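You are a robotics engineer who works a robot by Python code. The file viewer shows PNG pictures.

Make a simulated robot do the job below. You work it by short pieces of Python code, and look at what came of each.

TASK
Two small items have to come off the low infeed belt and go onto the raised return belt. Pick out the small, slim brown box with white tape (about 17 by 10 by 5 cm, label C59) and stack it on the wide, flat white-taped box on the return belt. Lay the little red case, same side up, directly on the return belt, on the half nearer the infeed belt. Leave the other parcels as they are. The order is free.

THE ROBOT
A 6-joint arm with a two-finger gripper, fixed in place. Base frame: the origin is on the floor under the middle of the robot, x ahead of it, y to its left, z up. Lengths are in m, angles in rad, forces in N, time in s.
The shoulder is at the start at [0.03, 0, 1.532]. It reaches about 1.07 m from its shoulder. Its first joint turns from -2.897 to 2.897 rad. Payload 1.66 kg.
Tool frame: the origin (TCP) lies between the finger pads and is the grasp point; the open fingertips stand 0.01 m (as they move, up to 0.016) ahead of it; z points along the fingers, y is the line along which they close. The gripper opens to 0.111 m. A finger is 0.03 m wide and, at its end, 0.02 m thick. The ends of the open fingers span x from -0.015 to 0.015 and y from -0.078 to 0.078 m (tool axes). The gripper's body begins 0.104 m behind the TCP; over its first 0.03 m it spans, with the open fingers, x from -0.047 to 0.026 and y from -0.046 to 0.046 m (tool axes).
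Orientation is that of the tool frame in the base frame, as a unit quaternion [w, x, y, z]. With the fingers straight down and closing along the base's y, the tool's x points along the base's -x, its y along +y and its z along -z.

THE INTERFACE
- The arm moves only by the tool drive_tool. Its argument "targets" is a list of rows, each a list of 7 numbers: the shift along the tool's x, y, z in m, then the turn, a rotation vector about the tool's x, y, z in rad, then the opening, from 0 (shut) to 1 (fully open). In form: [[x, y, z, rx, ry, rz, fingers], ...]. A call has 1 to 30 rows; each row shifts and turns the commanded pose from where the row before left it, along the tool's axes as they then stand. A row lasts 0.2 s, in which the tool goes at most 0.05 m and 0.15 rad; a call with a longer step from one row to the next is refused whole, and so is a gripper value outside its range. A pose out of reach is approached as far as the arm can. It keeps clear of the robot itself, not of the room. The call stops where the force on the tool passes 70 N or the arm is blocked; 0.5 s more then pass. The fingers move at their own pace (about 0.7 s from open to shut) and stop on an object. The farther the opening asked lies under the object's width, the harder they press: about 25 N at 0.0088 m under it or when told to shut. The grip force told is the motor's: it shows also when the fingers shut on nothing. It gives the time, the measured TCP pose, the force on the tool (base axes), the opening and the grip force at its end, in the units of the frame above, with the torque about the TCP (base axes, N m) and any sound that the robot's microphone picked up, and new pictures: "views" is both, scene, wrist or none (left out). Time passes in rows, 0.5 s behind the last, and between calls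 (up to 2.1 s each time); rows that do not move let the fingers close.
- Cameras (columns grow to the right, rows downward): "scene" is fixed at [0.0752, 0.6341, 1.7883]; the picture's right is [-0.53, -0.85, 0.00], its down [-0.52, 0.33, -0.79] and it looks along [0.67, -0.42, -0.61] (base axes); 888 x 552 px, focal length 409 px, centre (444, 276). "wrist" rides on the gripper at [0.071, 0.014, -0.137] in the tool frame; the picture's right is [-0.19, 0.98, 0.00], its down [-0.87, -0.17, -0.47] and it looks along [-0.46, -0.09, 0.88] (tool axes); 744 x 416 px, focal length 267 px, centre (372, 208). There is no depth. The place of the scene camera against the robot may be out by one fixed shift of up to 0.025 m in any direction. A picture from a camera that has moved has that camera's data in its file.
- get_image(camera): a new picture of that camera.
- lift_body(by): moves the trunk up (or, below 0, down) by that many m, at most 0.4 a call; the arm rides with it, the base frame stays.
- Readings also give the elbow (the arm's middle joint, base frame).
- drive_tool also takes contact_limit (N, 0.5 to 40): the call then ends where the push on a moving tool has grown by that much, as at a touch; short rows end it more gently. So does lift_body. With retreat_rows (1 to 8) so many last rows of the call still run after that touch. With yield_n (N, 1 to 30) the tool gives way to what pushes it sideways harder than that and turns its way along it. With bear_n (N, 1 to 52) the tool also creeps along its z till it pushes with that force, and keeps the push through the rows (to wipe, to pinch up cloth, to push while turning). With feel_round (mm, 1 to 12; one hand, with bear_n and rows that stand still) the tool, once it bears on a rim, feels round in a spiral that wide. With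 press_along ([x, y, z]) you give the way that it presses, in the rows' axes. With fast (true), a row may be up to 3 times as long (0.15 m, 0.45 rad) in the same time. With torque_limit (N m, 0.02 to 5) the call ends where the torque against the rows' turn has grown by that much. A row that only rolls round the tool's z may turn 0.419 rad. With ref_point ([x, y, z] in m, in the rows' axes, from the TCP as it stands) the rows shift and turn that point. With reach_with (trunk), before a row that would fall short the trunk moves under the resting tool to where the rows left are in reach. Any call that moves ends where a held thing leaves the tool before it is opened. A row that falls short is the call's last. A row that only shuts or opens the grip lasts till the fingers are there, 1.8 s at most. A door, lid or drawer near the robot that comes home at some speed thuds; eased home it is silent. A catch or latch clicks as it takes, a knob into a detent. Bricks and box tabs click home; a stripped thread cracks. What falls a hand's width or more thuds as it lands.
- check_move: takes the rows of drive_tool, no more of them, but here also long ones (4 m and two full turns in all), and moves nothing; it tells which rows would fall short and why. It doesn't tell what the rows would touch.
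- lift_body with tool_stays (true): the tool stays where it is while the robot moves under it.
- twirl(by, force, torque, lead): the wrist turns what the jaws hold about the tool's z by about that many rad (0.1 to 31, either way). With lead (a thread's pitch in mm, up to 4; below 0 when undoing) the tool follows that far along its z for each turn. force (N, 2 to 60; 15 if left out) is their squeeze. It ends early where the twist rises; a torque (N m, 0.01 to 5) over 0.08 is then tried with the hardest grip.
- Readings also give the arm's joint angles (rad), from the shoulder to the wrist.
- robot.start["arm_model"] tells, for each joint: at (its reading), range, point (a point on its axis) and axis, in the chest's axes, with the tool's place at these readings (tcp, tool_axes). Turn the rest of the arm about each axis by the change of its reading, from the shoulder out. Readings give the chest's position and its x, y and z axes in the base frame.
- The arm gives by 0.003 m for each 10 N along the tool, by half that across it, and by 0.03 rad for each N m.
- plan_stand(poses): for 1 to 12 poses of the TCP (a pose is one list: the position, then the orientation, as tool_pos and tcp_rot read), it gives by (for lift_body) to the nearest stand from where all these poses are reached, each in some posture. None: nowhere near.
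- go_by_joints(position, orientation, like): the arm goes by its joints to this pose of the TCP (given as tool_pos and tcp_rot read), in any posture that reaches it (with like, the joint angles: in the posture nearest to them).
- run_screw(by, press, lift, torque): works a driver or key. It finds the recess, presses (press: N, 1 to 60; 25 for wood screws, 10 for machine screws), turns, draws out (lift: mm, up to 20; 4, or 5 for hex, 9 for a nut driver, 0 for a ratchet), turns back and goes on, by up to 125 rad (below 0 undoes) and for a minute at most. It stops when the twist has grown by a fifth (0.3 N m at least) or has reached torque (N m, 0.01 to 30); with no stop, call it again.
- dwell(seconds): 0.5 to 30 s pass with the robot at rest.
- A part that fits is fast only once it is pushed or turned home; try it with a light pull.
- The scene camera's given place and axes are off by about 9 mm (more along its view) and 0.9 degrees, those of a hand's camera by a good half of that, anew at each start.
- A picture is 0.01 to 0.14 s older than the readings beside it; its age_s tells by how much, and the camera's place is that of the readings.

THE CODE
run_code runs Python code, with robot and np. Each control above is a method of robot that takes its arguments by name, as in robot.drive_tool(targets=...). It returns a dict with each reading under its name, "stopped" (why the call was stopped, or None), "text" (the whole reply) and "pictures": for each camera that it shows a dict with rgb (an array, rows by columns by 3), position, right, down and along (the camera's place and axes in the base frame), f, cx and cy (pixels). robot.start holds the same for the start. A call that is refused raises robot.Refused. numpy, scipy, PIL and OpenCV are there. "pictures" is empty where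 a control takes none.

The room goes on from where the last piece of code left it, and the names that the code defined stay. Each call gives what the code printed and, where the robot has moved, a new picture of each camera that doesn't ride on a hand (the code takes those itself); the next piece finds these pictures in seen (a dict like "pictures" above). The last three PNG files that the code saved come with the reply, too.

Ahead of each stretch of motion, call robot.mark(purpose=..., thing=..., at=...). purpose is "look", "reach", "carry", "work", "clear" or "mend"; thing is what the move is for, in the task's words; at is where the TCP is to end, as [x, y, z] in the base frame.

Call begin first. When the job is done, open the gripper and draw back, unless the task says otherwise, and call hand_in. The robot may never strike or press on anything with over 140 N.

Request:
begin()

```text
The code runs in /workdir/runs/start0.
time: 0.0
tool_pos: [0.4706, 0.0969, 1.5867]
tcp_rot: [0.0, 0.0, 1.0, 0.0]
ft_force: [0.3, 0.4, 0.3]
ft_torque: [0.01, -0.03, -0.01]
finger_gap: 0.1108
gripper_force: 0.0
joint angles: [-0.213, 0.031, 0.0, 1.775, 0.0, 1.571, 0.213]
elbow: [0.0421, 0.0057, 1.9042]
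trunk travel left (down, up): [-0.53, 0.06]
chest position: [-0.0006, 0.0011, 1.5317]
chest axes: [[1.0, 0.0, 0.0], [0.0, 1.0, 0.0], [0.0, 0.0, 1.0]]
at 0 s; pictures: scene
```

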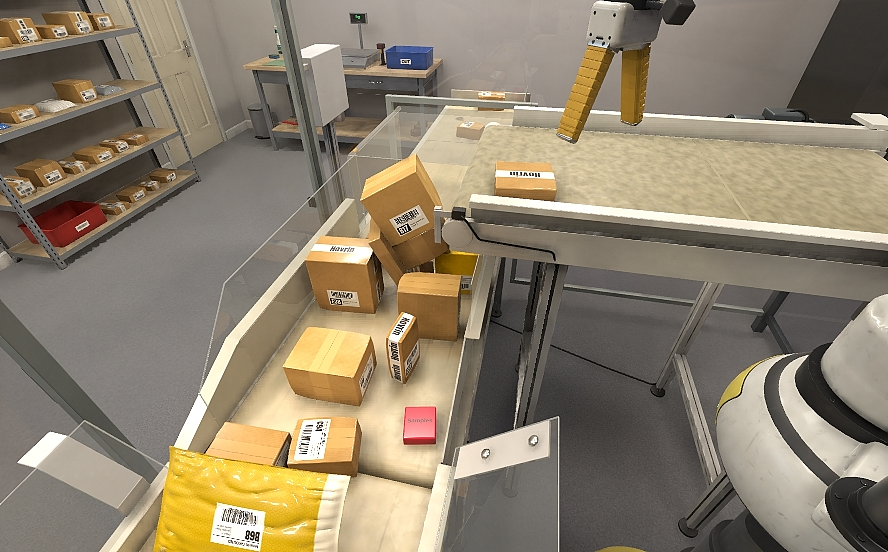

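```python
from PIL import Image
import pprint
s=robot.start
print({k:(v if k not in('pictures','text') else None) for k,v in s.items()})
sc=robot.get_image(camera='scene'); wr=robot.get_image(camera='wrist')
print(sc['text']); print(wr['text'])
S0=sc['pictures']['scene']; W0=wr['pictures']['wrist']
print({k:v for k,v in S0.items() if k!='rgb'});print({k:v for k,v in W0.items() if k!='rgb'})
Image.fromarray(S0['rgb']).resize((1776,1104),Image.LANCZOS).save('s0.png')
Image.fromarray(W0['rgb']).resize((1488,832),Image.LANCZOS).save('w0.png')
Image.fromarray(S0['rgb']).crop((270,230,510,490)).resize((1200,1300),Image.BICUBIC).save('s0c.png')
```

```text
{'stopped': None, 'text': None, 'time': 0.0, 'tool_pos': [0.4706, 0.0969, 1.5867], 'tcp_rot': [0.0, 0.0, 1.0, 0.0], 'ft_force': [0.3, 0.4, 0.3], 'ft_torque': [0.01, -0.03, -0.01], 'finger_gap': 0.1108, 'gripper_force': 0.0, 'joint angles': [-0.213, 0.031, 0.0, 1.775, 0.0, 1.571, 0.213], 'elbow': [0.0421, 0.0057, 1.9042], 'trunk travel left (down, up)': [-0.53, 0.06], 'chest position': [-0.0006, 0.0011, 1.5317], 'chest axes': [[1.0, 0.0, 0.0], [0.0, 1.0, 0.0], [0.0, 0.0, 1.0]], 'pictures': None, 'arm_model': {'at': [-0.21223, 0.03211, 0.0, 1.77448, -0.00017, 1.5708, 0.21223], 'range': [[-2.86234, 2.86234], [-0.90757, 1.46608], [0.0, 0.0], [0.48869, 2.9147], [-2.86234, 2.86234], [-2.00713, 2.00713], [-3.00197, 3.00197]], 'point': [[0.03, 0.0, -0.1675], [0.03, 0.0, 0.0], [0.0335, 0.0008, 0.1123], [0.0417, 0.0025, 0.3742], [0.3726, 0.0738, 0.3043], [0.4704, 0.0949, 0.3043], [0.4704, 0.0949, 0.2393]], 'axis': [[0.0, 0.0, -1.0], [0.0, 0.0, 0.0], [0.0, 0.0, 0.0], [0.0, 0.0, 0.0], [0.9776, 0.2107, 0.0], [-0.2107, 0.9776, -0.0001], [0.0001, -0.0001, -1.0]], 'slides': [False, False, False, False, False, False, False], 'tcp': [0.4704,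 0.0949, 0.0544], 'tool_axes': [[-1.0, 0.0, -0.0001], [0.0, 1.0, -0.0001], [0.0001, -0.0001, -1.0]]}}
taken
taken
{'position': array([0.0752, 0.6341, 1.7883]), 'right': array([-0.5338, -0.8456,  0.    ]), 'down': array([-0.5193,  0.3279, -0.7892]), 'along': array([ 0.6673, -0.4213, -0.6142]), 'f': 409.4, 'cx': 444.0, 'cy': 276.0, 'age_s': 0.116}
{'position': array([0.3991, 0.1091, 1.7236]), 'right': array([0.1903, 0.9817, 0.0012]), 'down': array([ 0.8649, -0.1683,  0.4729]), 'along': array([ 0.4645, -0.089 , -0.8811]), 'f': 267.1, 'cx': 372.0, 'cy': 208.0, 'age_s': 0.038}
at 0 s; pictures: s0.png, w0.png, s0c.png
```

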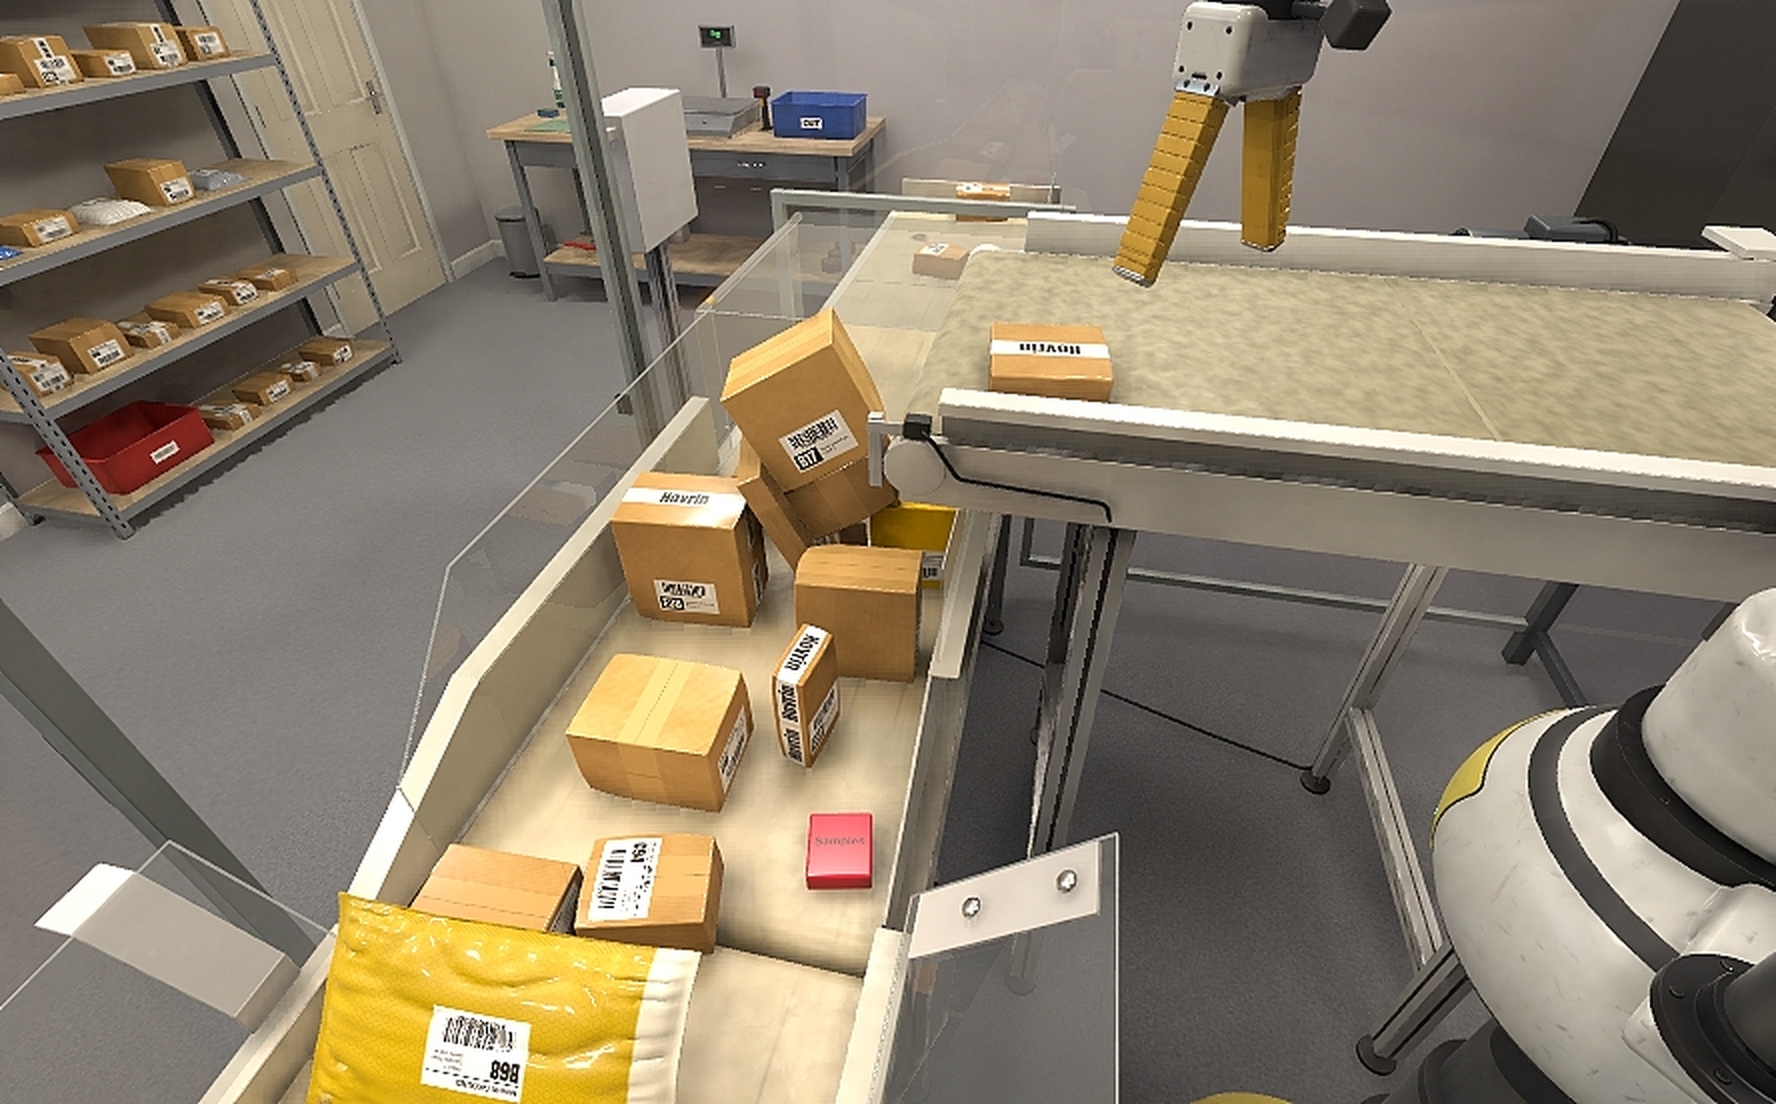

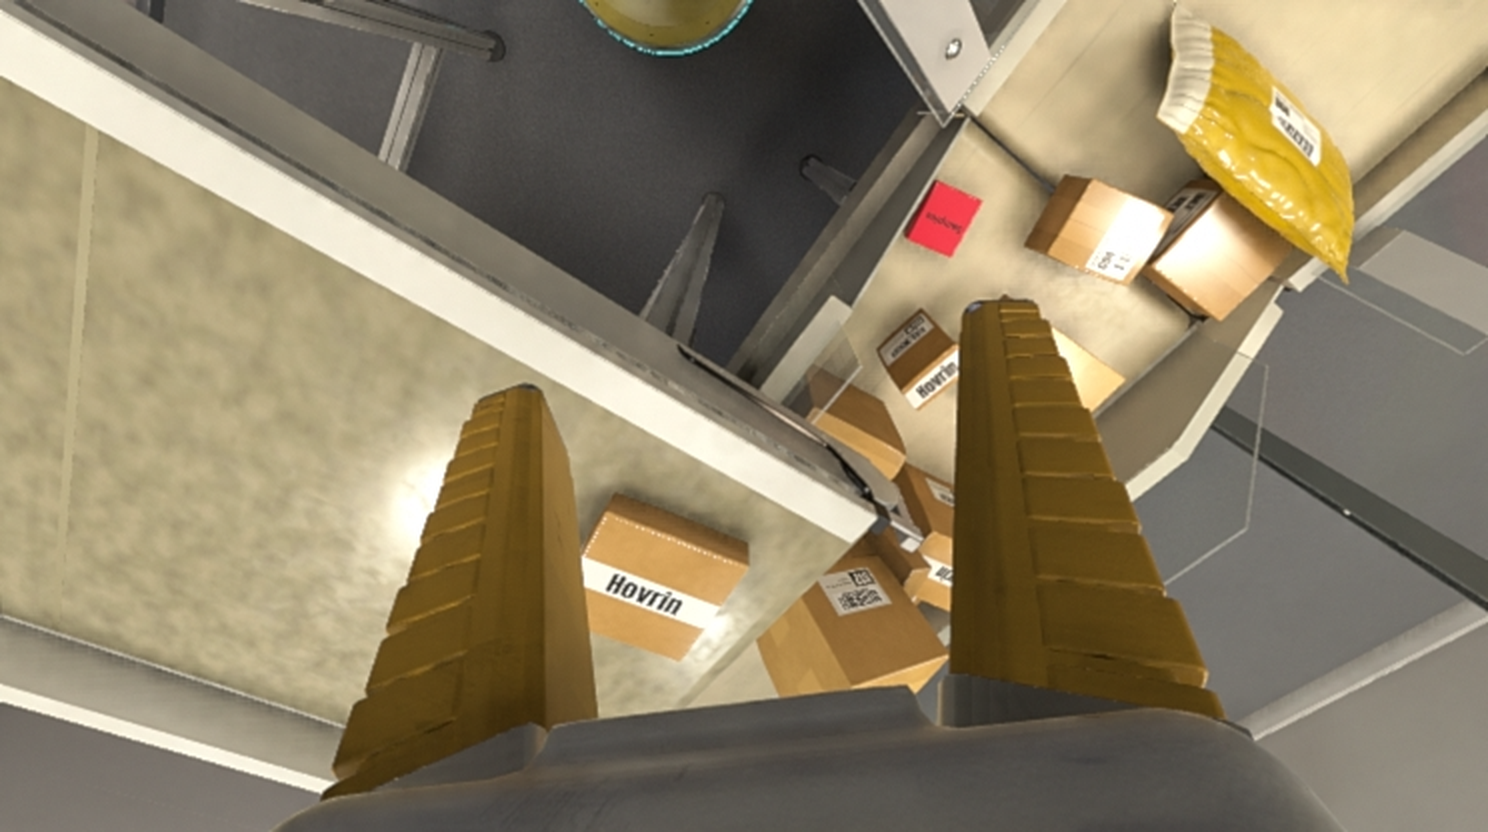

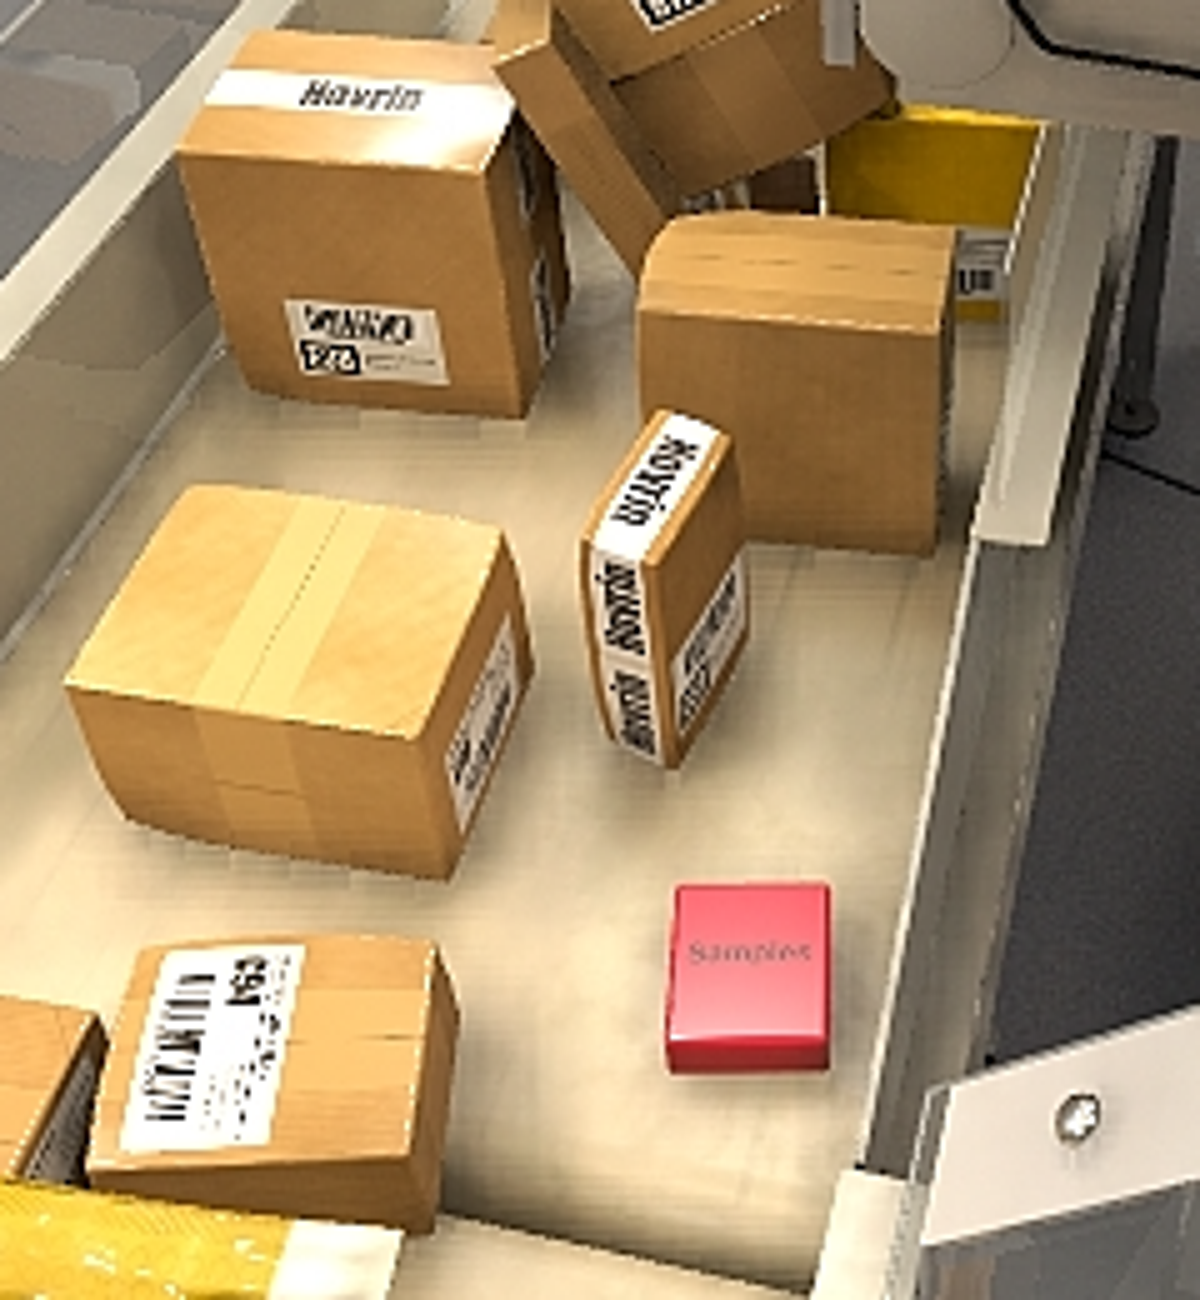

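```python
from PIL import ImageDraw
def crop(P,box,k,name,step=10,pts=None):
    im=Image.fromarray(P['rgb']).crop(box).resize(((box[2]-box[0])*k,(box[3]-box[1])*k),Image.BICUBIC)
    d=ImageDraw.Draw(im)
    for x in range((box[0]//step+1)*step,box[2],step):
        d.line([((x-box[0])*k,0),((x-box[0])*k,8)],fill=(0,255,255)); d.text(((x-box[0])*k+2,8),str(x),fill=(0,255,255))
        for y in range((box[1]//step+1)*step,box[3],step):
            d.point([((x-box[0])*k+a,(y-box[1])*k+b) for a,b in[(0,0),(1,0),(-1,0),(0,1),(0,-1)]],fill=(0,0,255))
    for y in range((box[1]//step+1)*step,box[3],step):
        d.line([(0,(y-box[1])*k),(8,(y-box[1])*k)],fill=(0,255,255)); d.text((10,(y-box[1])*k-5),str(y),fill=(0,255,255))
    if pts is not None:
        for p in pts:
            x,y=(p[0]-box[0])*k,(p[1]-box[1])*k
            d.ellipse([x-3,y-3,x+3,y+3],outline=(0,255,0))
    im.save(name)
crop(W0,(420,70,520,220),9,'a.png')
crop(S0,(370,300,460,455),9,'b.png')
crop(W0,(270,230,450,350),7,'c.png')
```

```text
at 0 s; pictures: a.png, b.png, c.png
```

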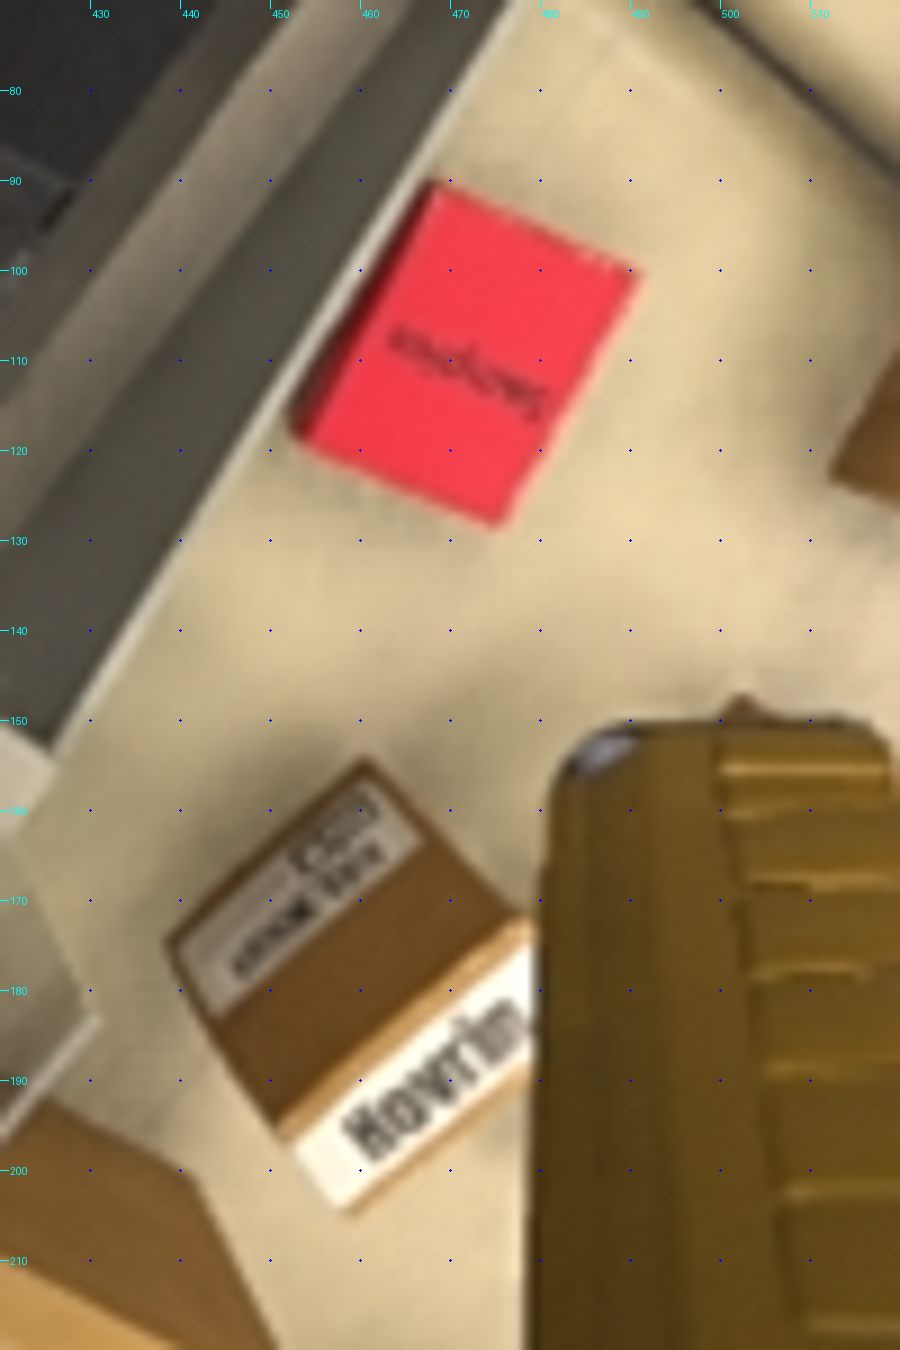

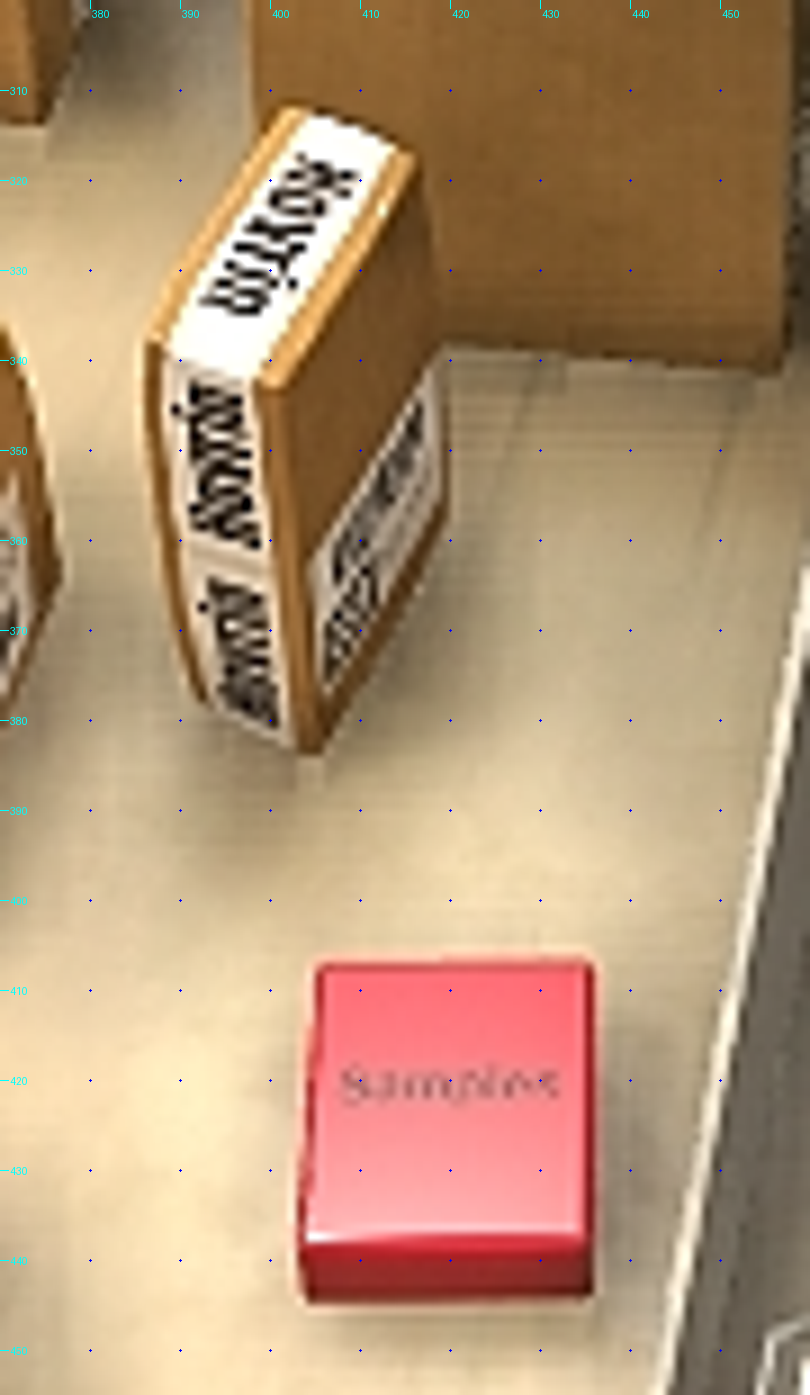

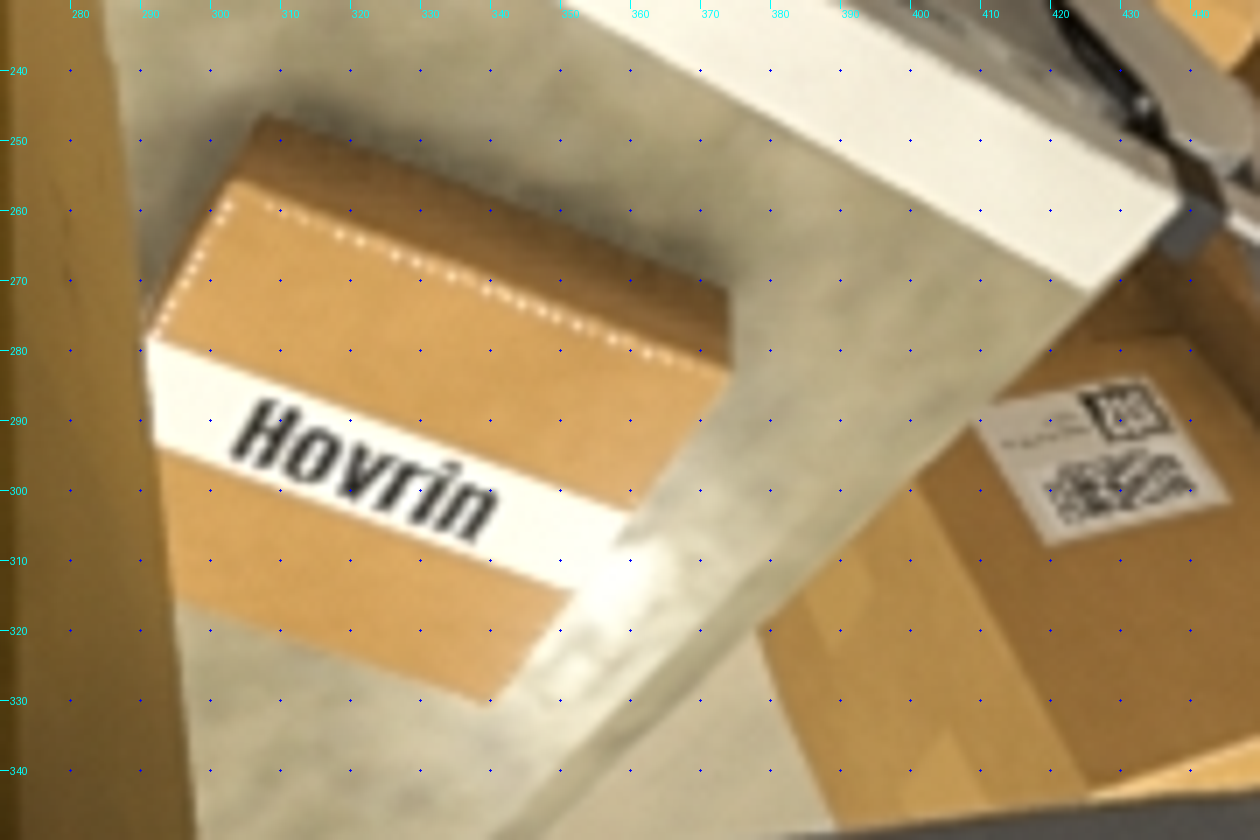

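```python
crop(S0,(440,140,580,250),9,'a.png')
crop(S0,(540,0,700,160),7,'b.png')
def ray(P,u,v):
    d=P['along']+P['right']*(u-P['cx'])/P['f']+P['down']*(v-P['cy'])/P['f']
    return np.array(P['position']),d/np.linalg.norm(d)
def tri(obs):
    A=np.zeros((3,3));b=np.zeros(3);rs=[]
    for P,u,v in obs:
        o,d=ray(P,u,v);M=np.eye(3)-np.outer(d,d);A+=M;b+=M@o;rs.append((o,M))
    X=np.linalg.solve(A,b)
    return X,[np.linalg.norm(M@(X-o)) for o,M in rs]
def proj(P,X):
    d=np.array(X)-P['position'];z=d@P['along']
    return np.array([P['cx']+P['f']*(d@P['right'])/z,P['cy']+P['f']*(d@P['down'])/z]).T
def onz(P,u,v,z):
    o,d=ray(P,u,v);return o+d*(z-o[2])/d[2]
np.set_printoptions(precision=4,suppress=True,linewidth=160)
pairs={'red far-left':((405,406.7),(475.5,129.2)),'red far-right':((436,406.3),(454,119.5)),'red near-right':((435.5,437.5),(468.5,89.8)),'red near-left':((403,438),(491.5,100.3)),
'slim top far-left':((402,311.5),(458.7,205.8)),'slim top far-right':((416.2,317),(450.3,195.8)),'slim top near-right':((400.8,343),(477,171.5)),'slim bot near-right':((405,384),(460.5,154)),'slim bot far-right':((420,356.5),(438,174.5)),
'flat near-left':((494.8,177),(374.7,283)),'flat near-right':((556.3,179),(302.7,255.5)),'flat far-left':((495.7,161.5),(339.7,331)),
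'rail end inner':((471,194.7),(425.3,271.7)),'rail end outer':((469.5,201.5),(438.7,259)),'screw':((533.5,440.3),(476.5,24))}
for k,(a,b) in pairs.items():
    X,r=tri([(S0,*a),(W0,*b)]);print(k,X,np.round(r,4))
```

```text
red far-left [0.6345 0.3891 0.8993] [0.0074 0.0074]
red far-right [0.5917 0.3247 0.9045] [0.0068 0.0068]
red near-right [0.5189 0.3691 0.9058] [0.0081 0.0081]
red near-left [0.5594 0.4336 0.9041] [0.0076 0.0076]
slim top far-left [0.813  0.2941 1.0335] [0.0085 0.0085]
slim top far-right [0.7755 0.2717 1.0326] [0.0081 0.0081]
slim top near-right [0.7157 0.3484 1.0314] [0.0084 0.0084]
slim bot near-right [0.7133 0.3488 0.8738] [0.0076 0.0076]
slim bot far-right [0.7678 0.27   0.8828] [0.0085 0.0085]
flat near-left [0.7471 0.0567 1.3795] [0.0175 0.0175]
flat near-right [ 0.6502 -0.0401  1.3938] [0.0152 0.0152]
flat far-left [ 0.8885 -0.0514  1.3487] [0.01 0.01]
rail end inner [0.7333 0.1427 1.3712] [0.0071 0.0071]
rail end outer [0.706  0.1668 1.3742] [0.0062 0.0062]
screw [0.3467 0.3027 1.1181] [0.0269 0.0269]
at 0 s; pictures: a.png, b.png
```

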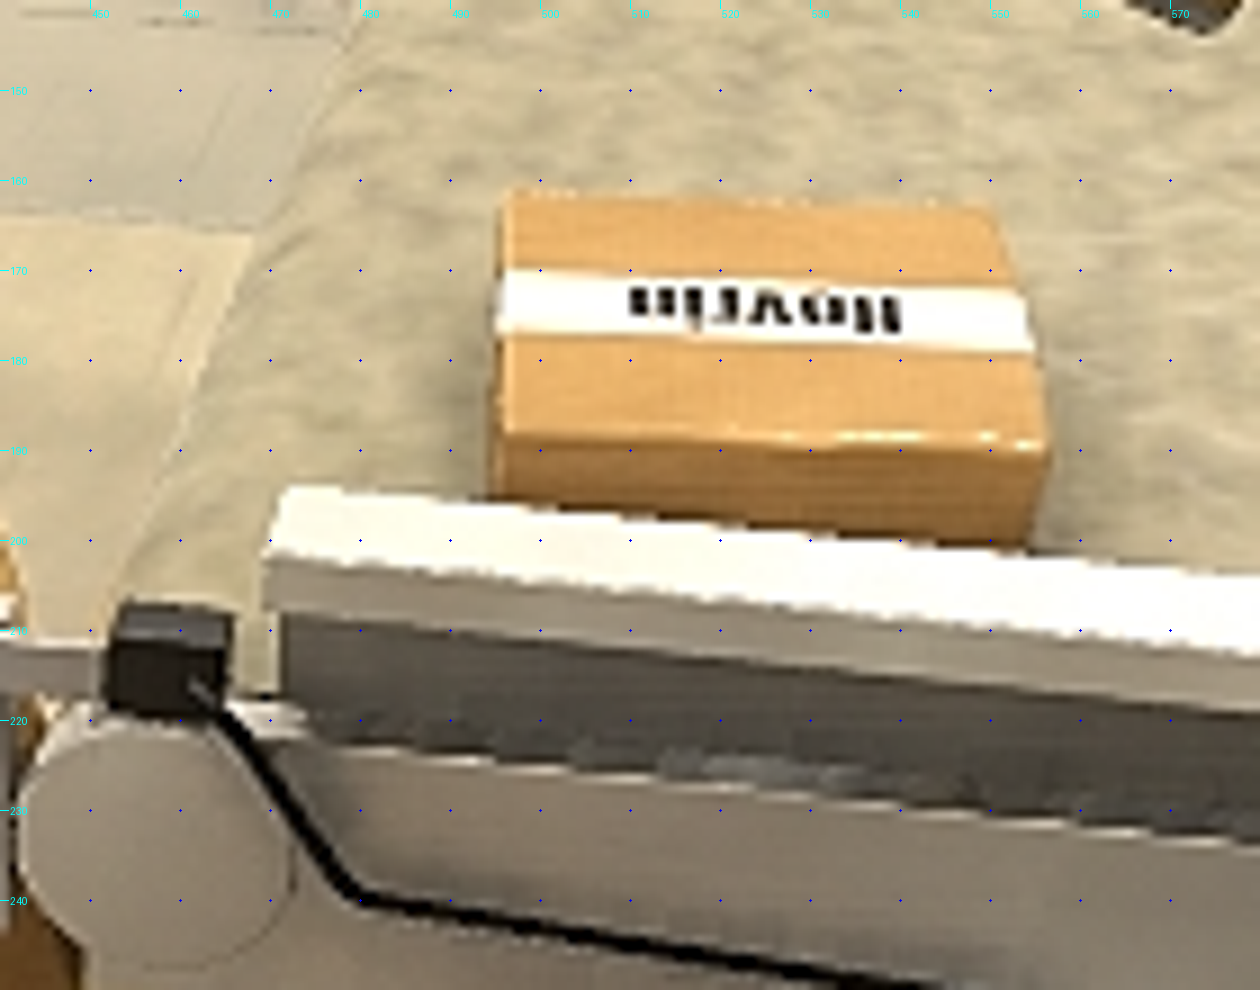

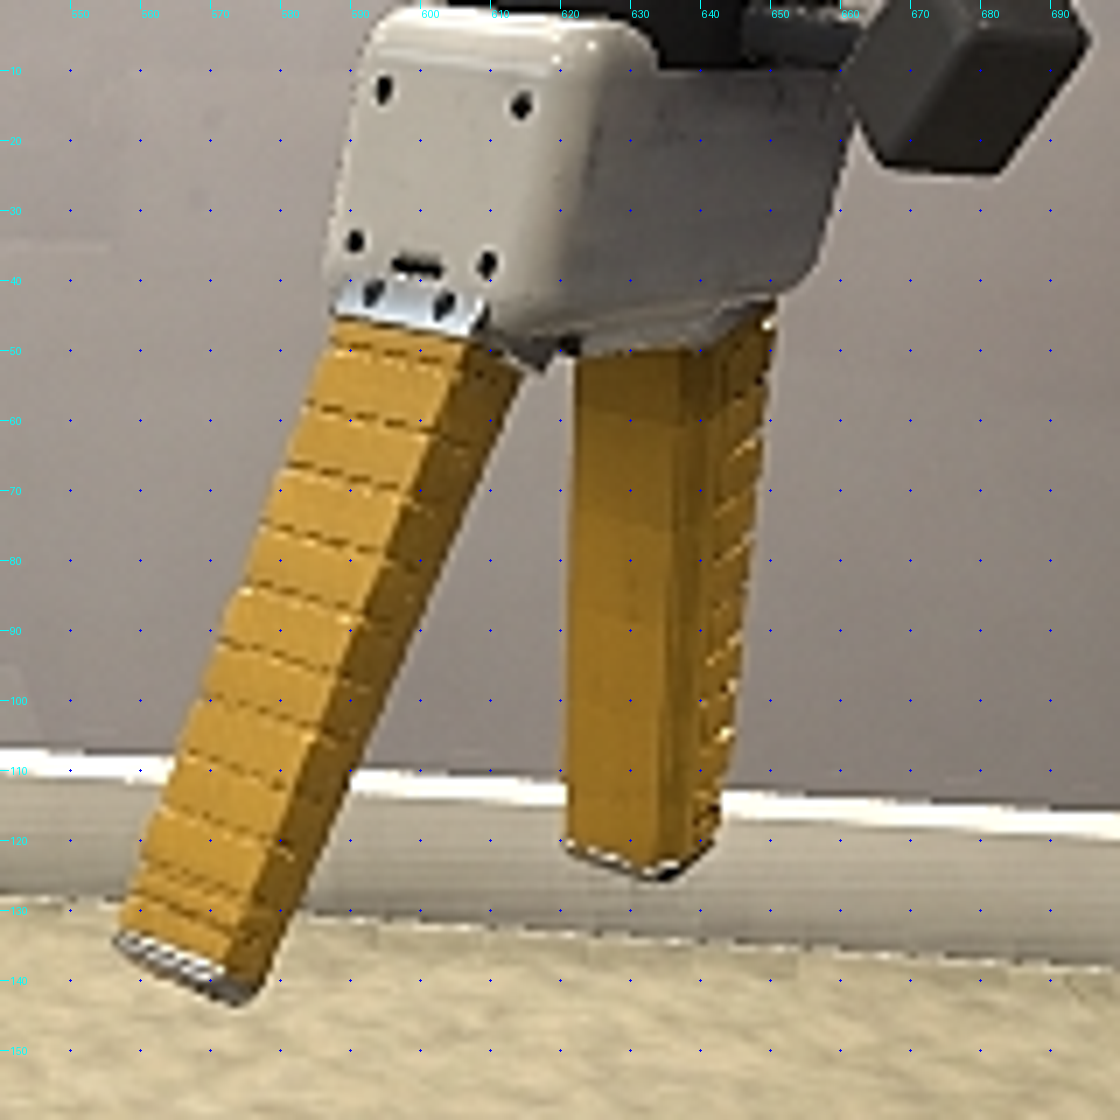

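```python
pairs['flat near-left']=((495.7,188),(374.7,283));pairs['flat near-right']=((556.7,190),(302.7,255.5));pairs['flat far-left']=((496,161),(339.7,331))
pairs['screw']=((485.7,453.5),(476.5,24))
for k,(a,b) in pairs.items():
    X,r=tri([(S0,*a),(W0,*b)]);print(k,X,np.round(r,4))
from scipy.spatial.transform import Rotation as Rot
def Rq(q): return Rot.from_quat([q[1],q[2],q[3],q[0]]).as_matrix()
def qR(R):
    q=Rot.from_matrix(R).as_quat();return [q[3],q[0],q[1],q[2]]
p0=np.array(s['tool_pos']);R0=Rq(s['tcp_rot'])
pts=[]
for x in(-.015,.015):
    for y in(-.078,-.0555,.0555,.078):
        X=p0+R0@np.array([x,y,.01]);pts.append(proj(S0,X));print(x,y,proj(S0,X),proj(W0,X))
crop(S0,(540,90,660,160),10,'b.png',pts=pts)
pts=[proj(W0,p0+R0@np.array([x,y,.01])) for x in(-.015,.015) for y in(-.078,-.0555,.0555,.078)]
crop(W0,(220,130,540,230),5,'a.png',pts=pts)
```

```text
red far-left [0.6345 0.3891 0.8993] [0.0074 0.0074]
red far-right [0.5917 0.3247 0.9045] [0.0068 0.0068]
red near-right [0.5189 0.3691 0.9058] [0.0081 0.0081]
red near-left [0.5594 0.4336 0.9041] [0.0076 0.0076]
slim top far-left [0.813  0.2941 1.0335] [0.0085 0.0085]
slim top far-right [0.7755 0.2717 1.0326] [0.0081 0.0081]
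slim top near-right [0.7157 0.3484 1.0314] [0.0084 0.0084]
slim bot near-right [0.7133 0.3488 0.8738] [0.0076 0.0076]
slim bot far-right [0.7678 0.27   0.8828] [0.0085 0.0085]
flat near-left [0.7623 0.0484 1.3509] [0.0078 0.0078]
flat near-right [ 0.6691 -0.0597  1.3576] [0.0083 0.0083]
flat far-left [ 0.886  -0.0504  1.351 ] [0.0102 0.0102]
rail end inner [0.7333 0.1427 1.3712] [0.0071 0.0071]
rail end outer [0.706  0.1668 1.3742] [0.0062 0.0062]
screw [0.3724 0.3455 1.0408] [0.0066 0.0066]
-0.015 -0.078 [629.9514 122.9554] [263.343  238.8621]
-0.015 -0.0555 [620.7299 125.3573] [295.6947 233.4553]
-0.015 0.0555 [571.0199 138.305 ] [466.7364 204.8698]
-0.015 0.078 [559.9947 141.1767] [503.9225 198.6551]
0.015 -0.078 [645.9372 128.1099] [244.7792 199.1544]
0.015 -0.0555 [636.6635 130.6648] [279.6889 192.7899]
0.015 0.0555 [586.5273 144.4772] [465.3879 158.9347]
0.015 0.078 [575.3744 147.5498] [506.0148 151.5279]
at 0 s; pictures: b.png, a.png
```

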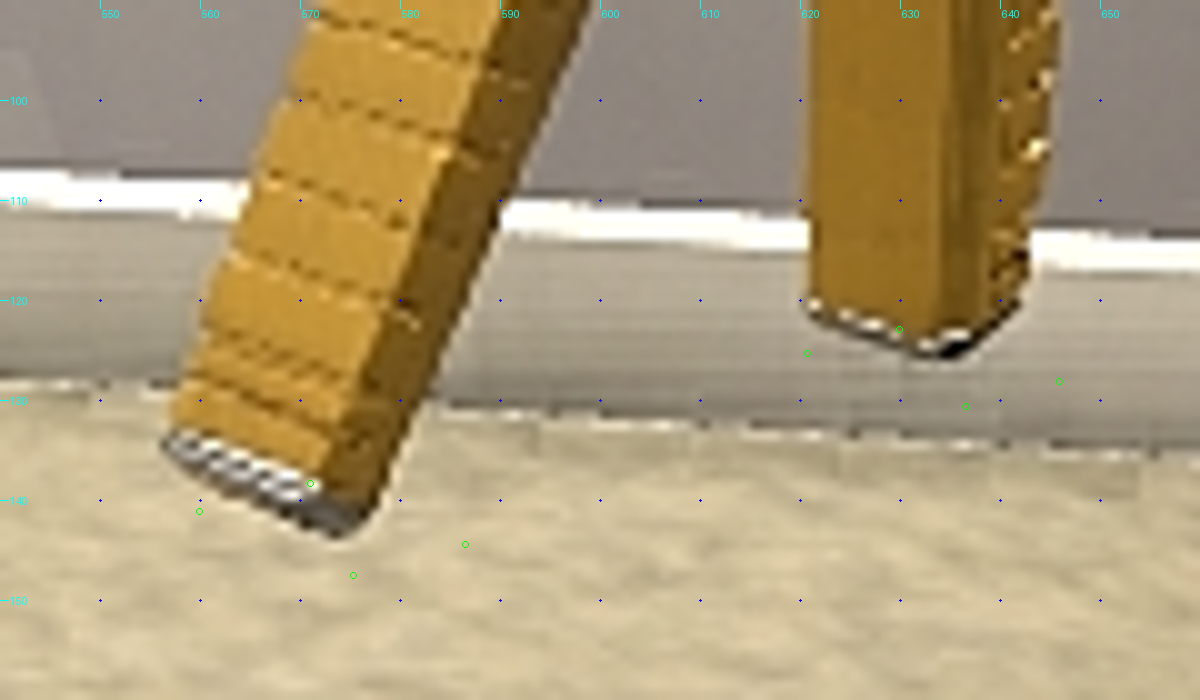

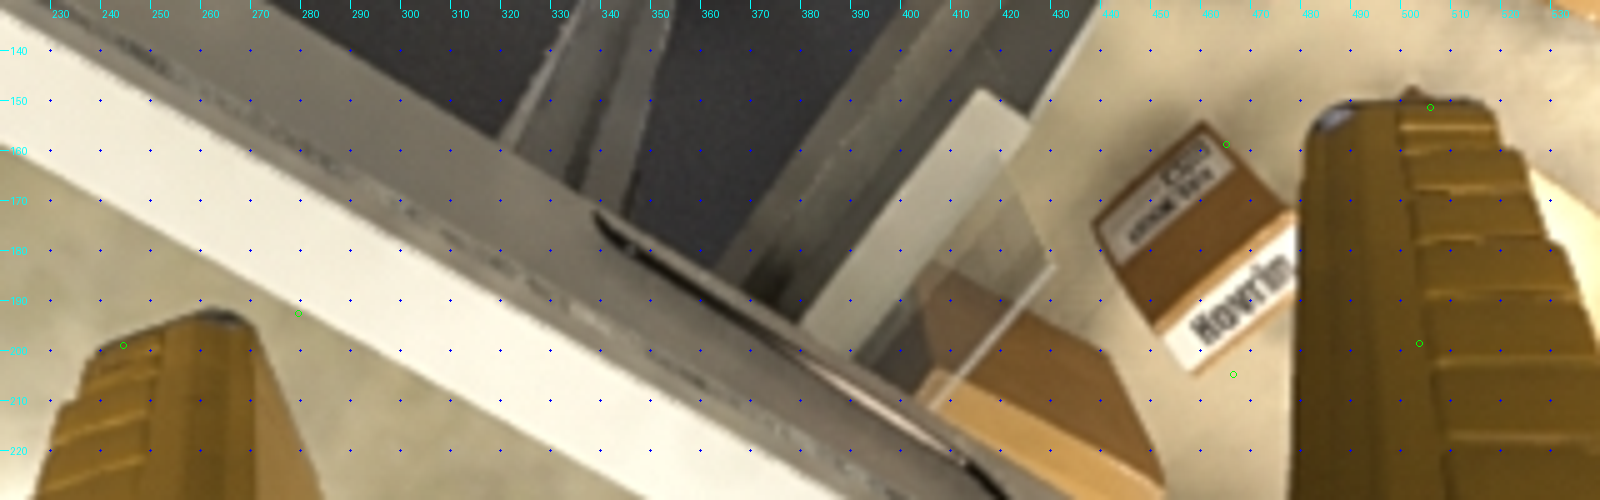

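```python
crop(S0,(420,200,570,440),6,'a.png')
crop(S0,(640,80,888,280),6,'b.png',step=20)
crop(W0,(380,0,744,330),4,'c.png',step=20)
for k,(a,b) in {'rail2 end in':((465,338.5),(426,154)),'rail2 end out':((480,338.5),(416,147.7)),'guard top':((471,285),(430.7,183.5)),'plate corner':((454,479),(474,60)),
 'boxbehind top near-right':((457.5,296),(405,207)),'boxbehind bot near-right':((457,341),(409,184)),'boxbehind top near-left':((398,292),(453,230)),'sensor':((459,209),(438,262))}.items():
    X,r=tri([(S0,*a),(W0,*b)]);print(k,X,np.round(r,4))
for uv in [(471,194.7),(469.5,201.5),(888,238),(888,247),(515,106),(514,109),(880,131),(888,127)]:
    print('rail',uv,onz(S0,*uv,1.372))
for uv in [(453,205),(487,126),(514,126),(870,152),(888,162),(750,220),(706,158)]:
    print('belt',uv,onz(S0,*uv,1.305))
```

```text
rail2 end in [0.6339 0.2128 1.0456] [0.0076 0.0076]
rail2 end out [0.6084 0.1874 1.0551] [0.0065 0.0065]
guard top [0.6486 0.1934 1.1971] [0.0064 0.0064]
plate corner [0.4371 0.385  0.8835] [0.0053 0.0053]
boxbehind top near-right [0.7805 0.1378 1.0421] [0.007 0.007]
boxbehind bot near-right [0.7603 0.1617 0.9041] [0.0055 0.0055]
boxbehind top near-left [0.887  0.2702 1.0406] [0.0057 0.0057]
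sensor [0.7403 0.17   1.3416] [0.0059 0.0059]
rail (471, 194.7) [0.7442 0.1407 1.372 ]
rail (469.5, 201.5) [0.7197 0.162  1.372 ]
rail (888, 238) [ 0.1803 -0.4193  1.372 ]
rail (888, 247) [ 0.1685 -0.3812  1.372 ]
rail (515, 106) [ 1.2237 -0.389   1.372 ]
rail (514, 109) [ 1.1974 -0.3624  1.372 ]
rail (880, 131) [ 0.4269 -1.1545  1.372 ]
rail (888, 127) [ 0.4284 -1.2218  1.372 ]
belt (453, 205) [0.8301 0.1311 1.305 ]
belt (487, 126) [ 1.2669 -0.303   1.305 ]
belt (514, 126) [ 1.2146 -0.3859  1.305 ]
belt (870, 152) [ 0.4219 -1.1701  1.305 ]
belt (888, 162) [ 0.3607 -1.1176  1.305 ]
belt (750, 220) [ 0.3992 -0.4143  1.305 ]
belt (706, 158) [ 0.6693 -0.6868  1.305 ]
at 0 s; pictures: a.png, b.png, c.png
```

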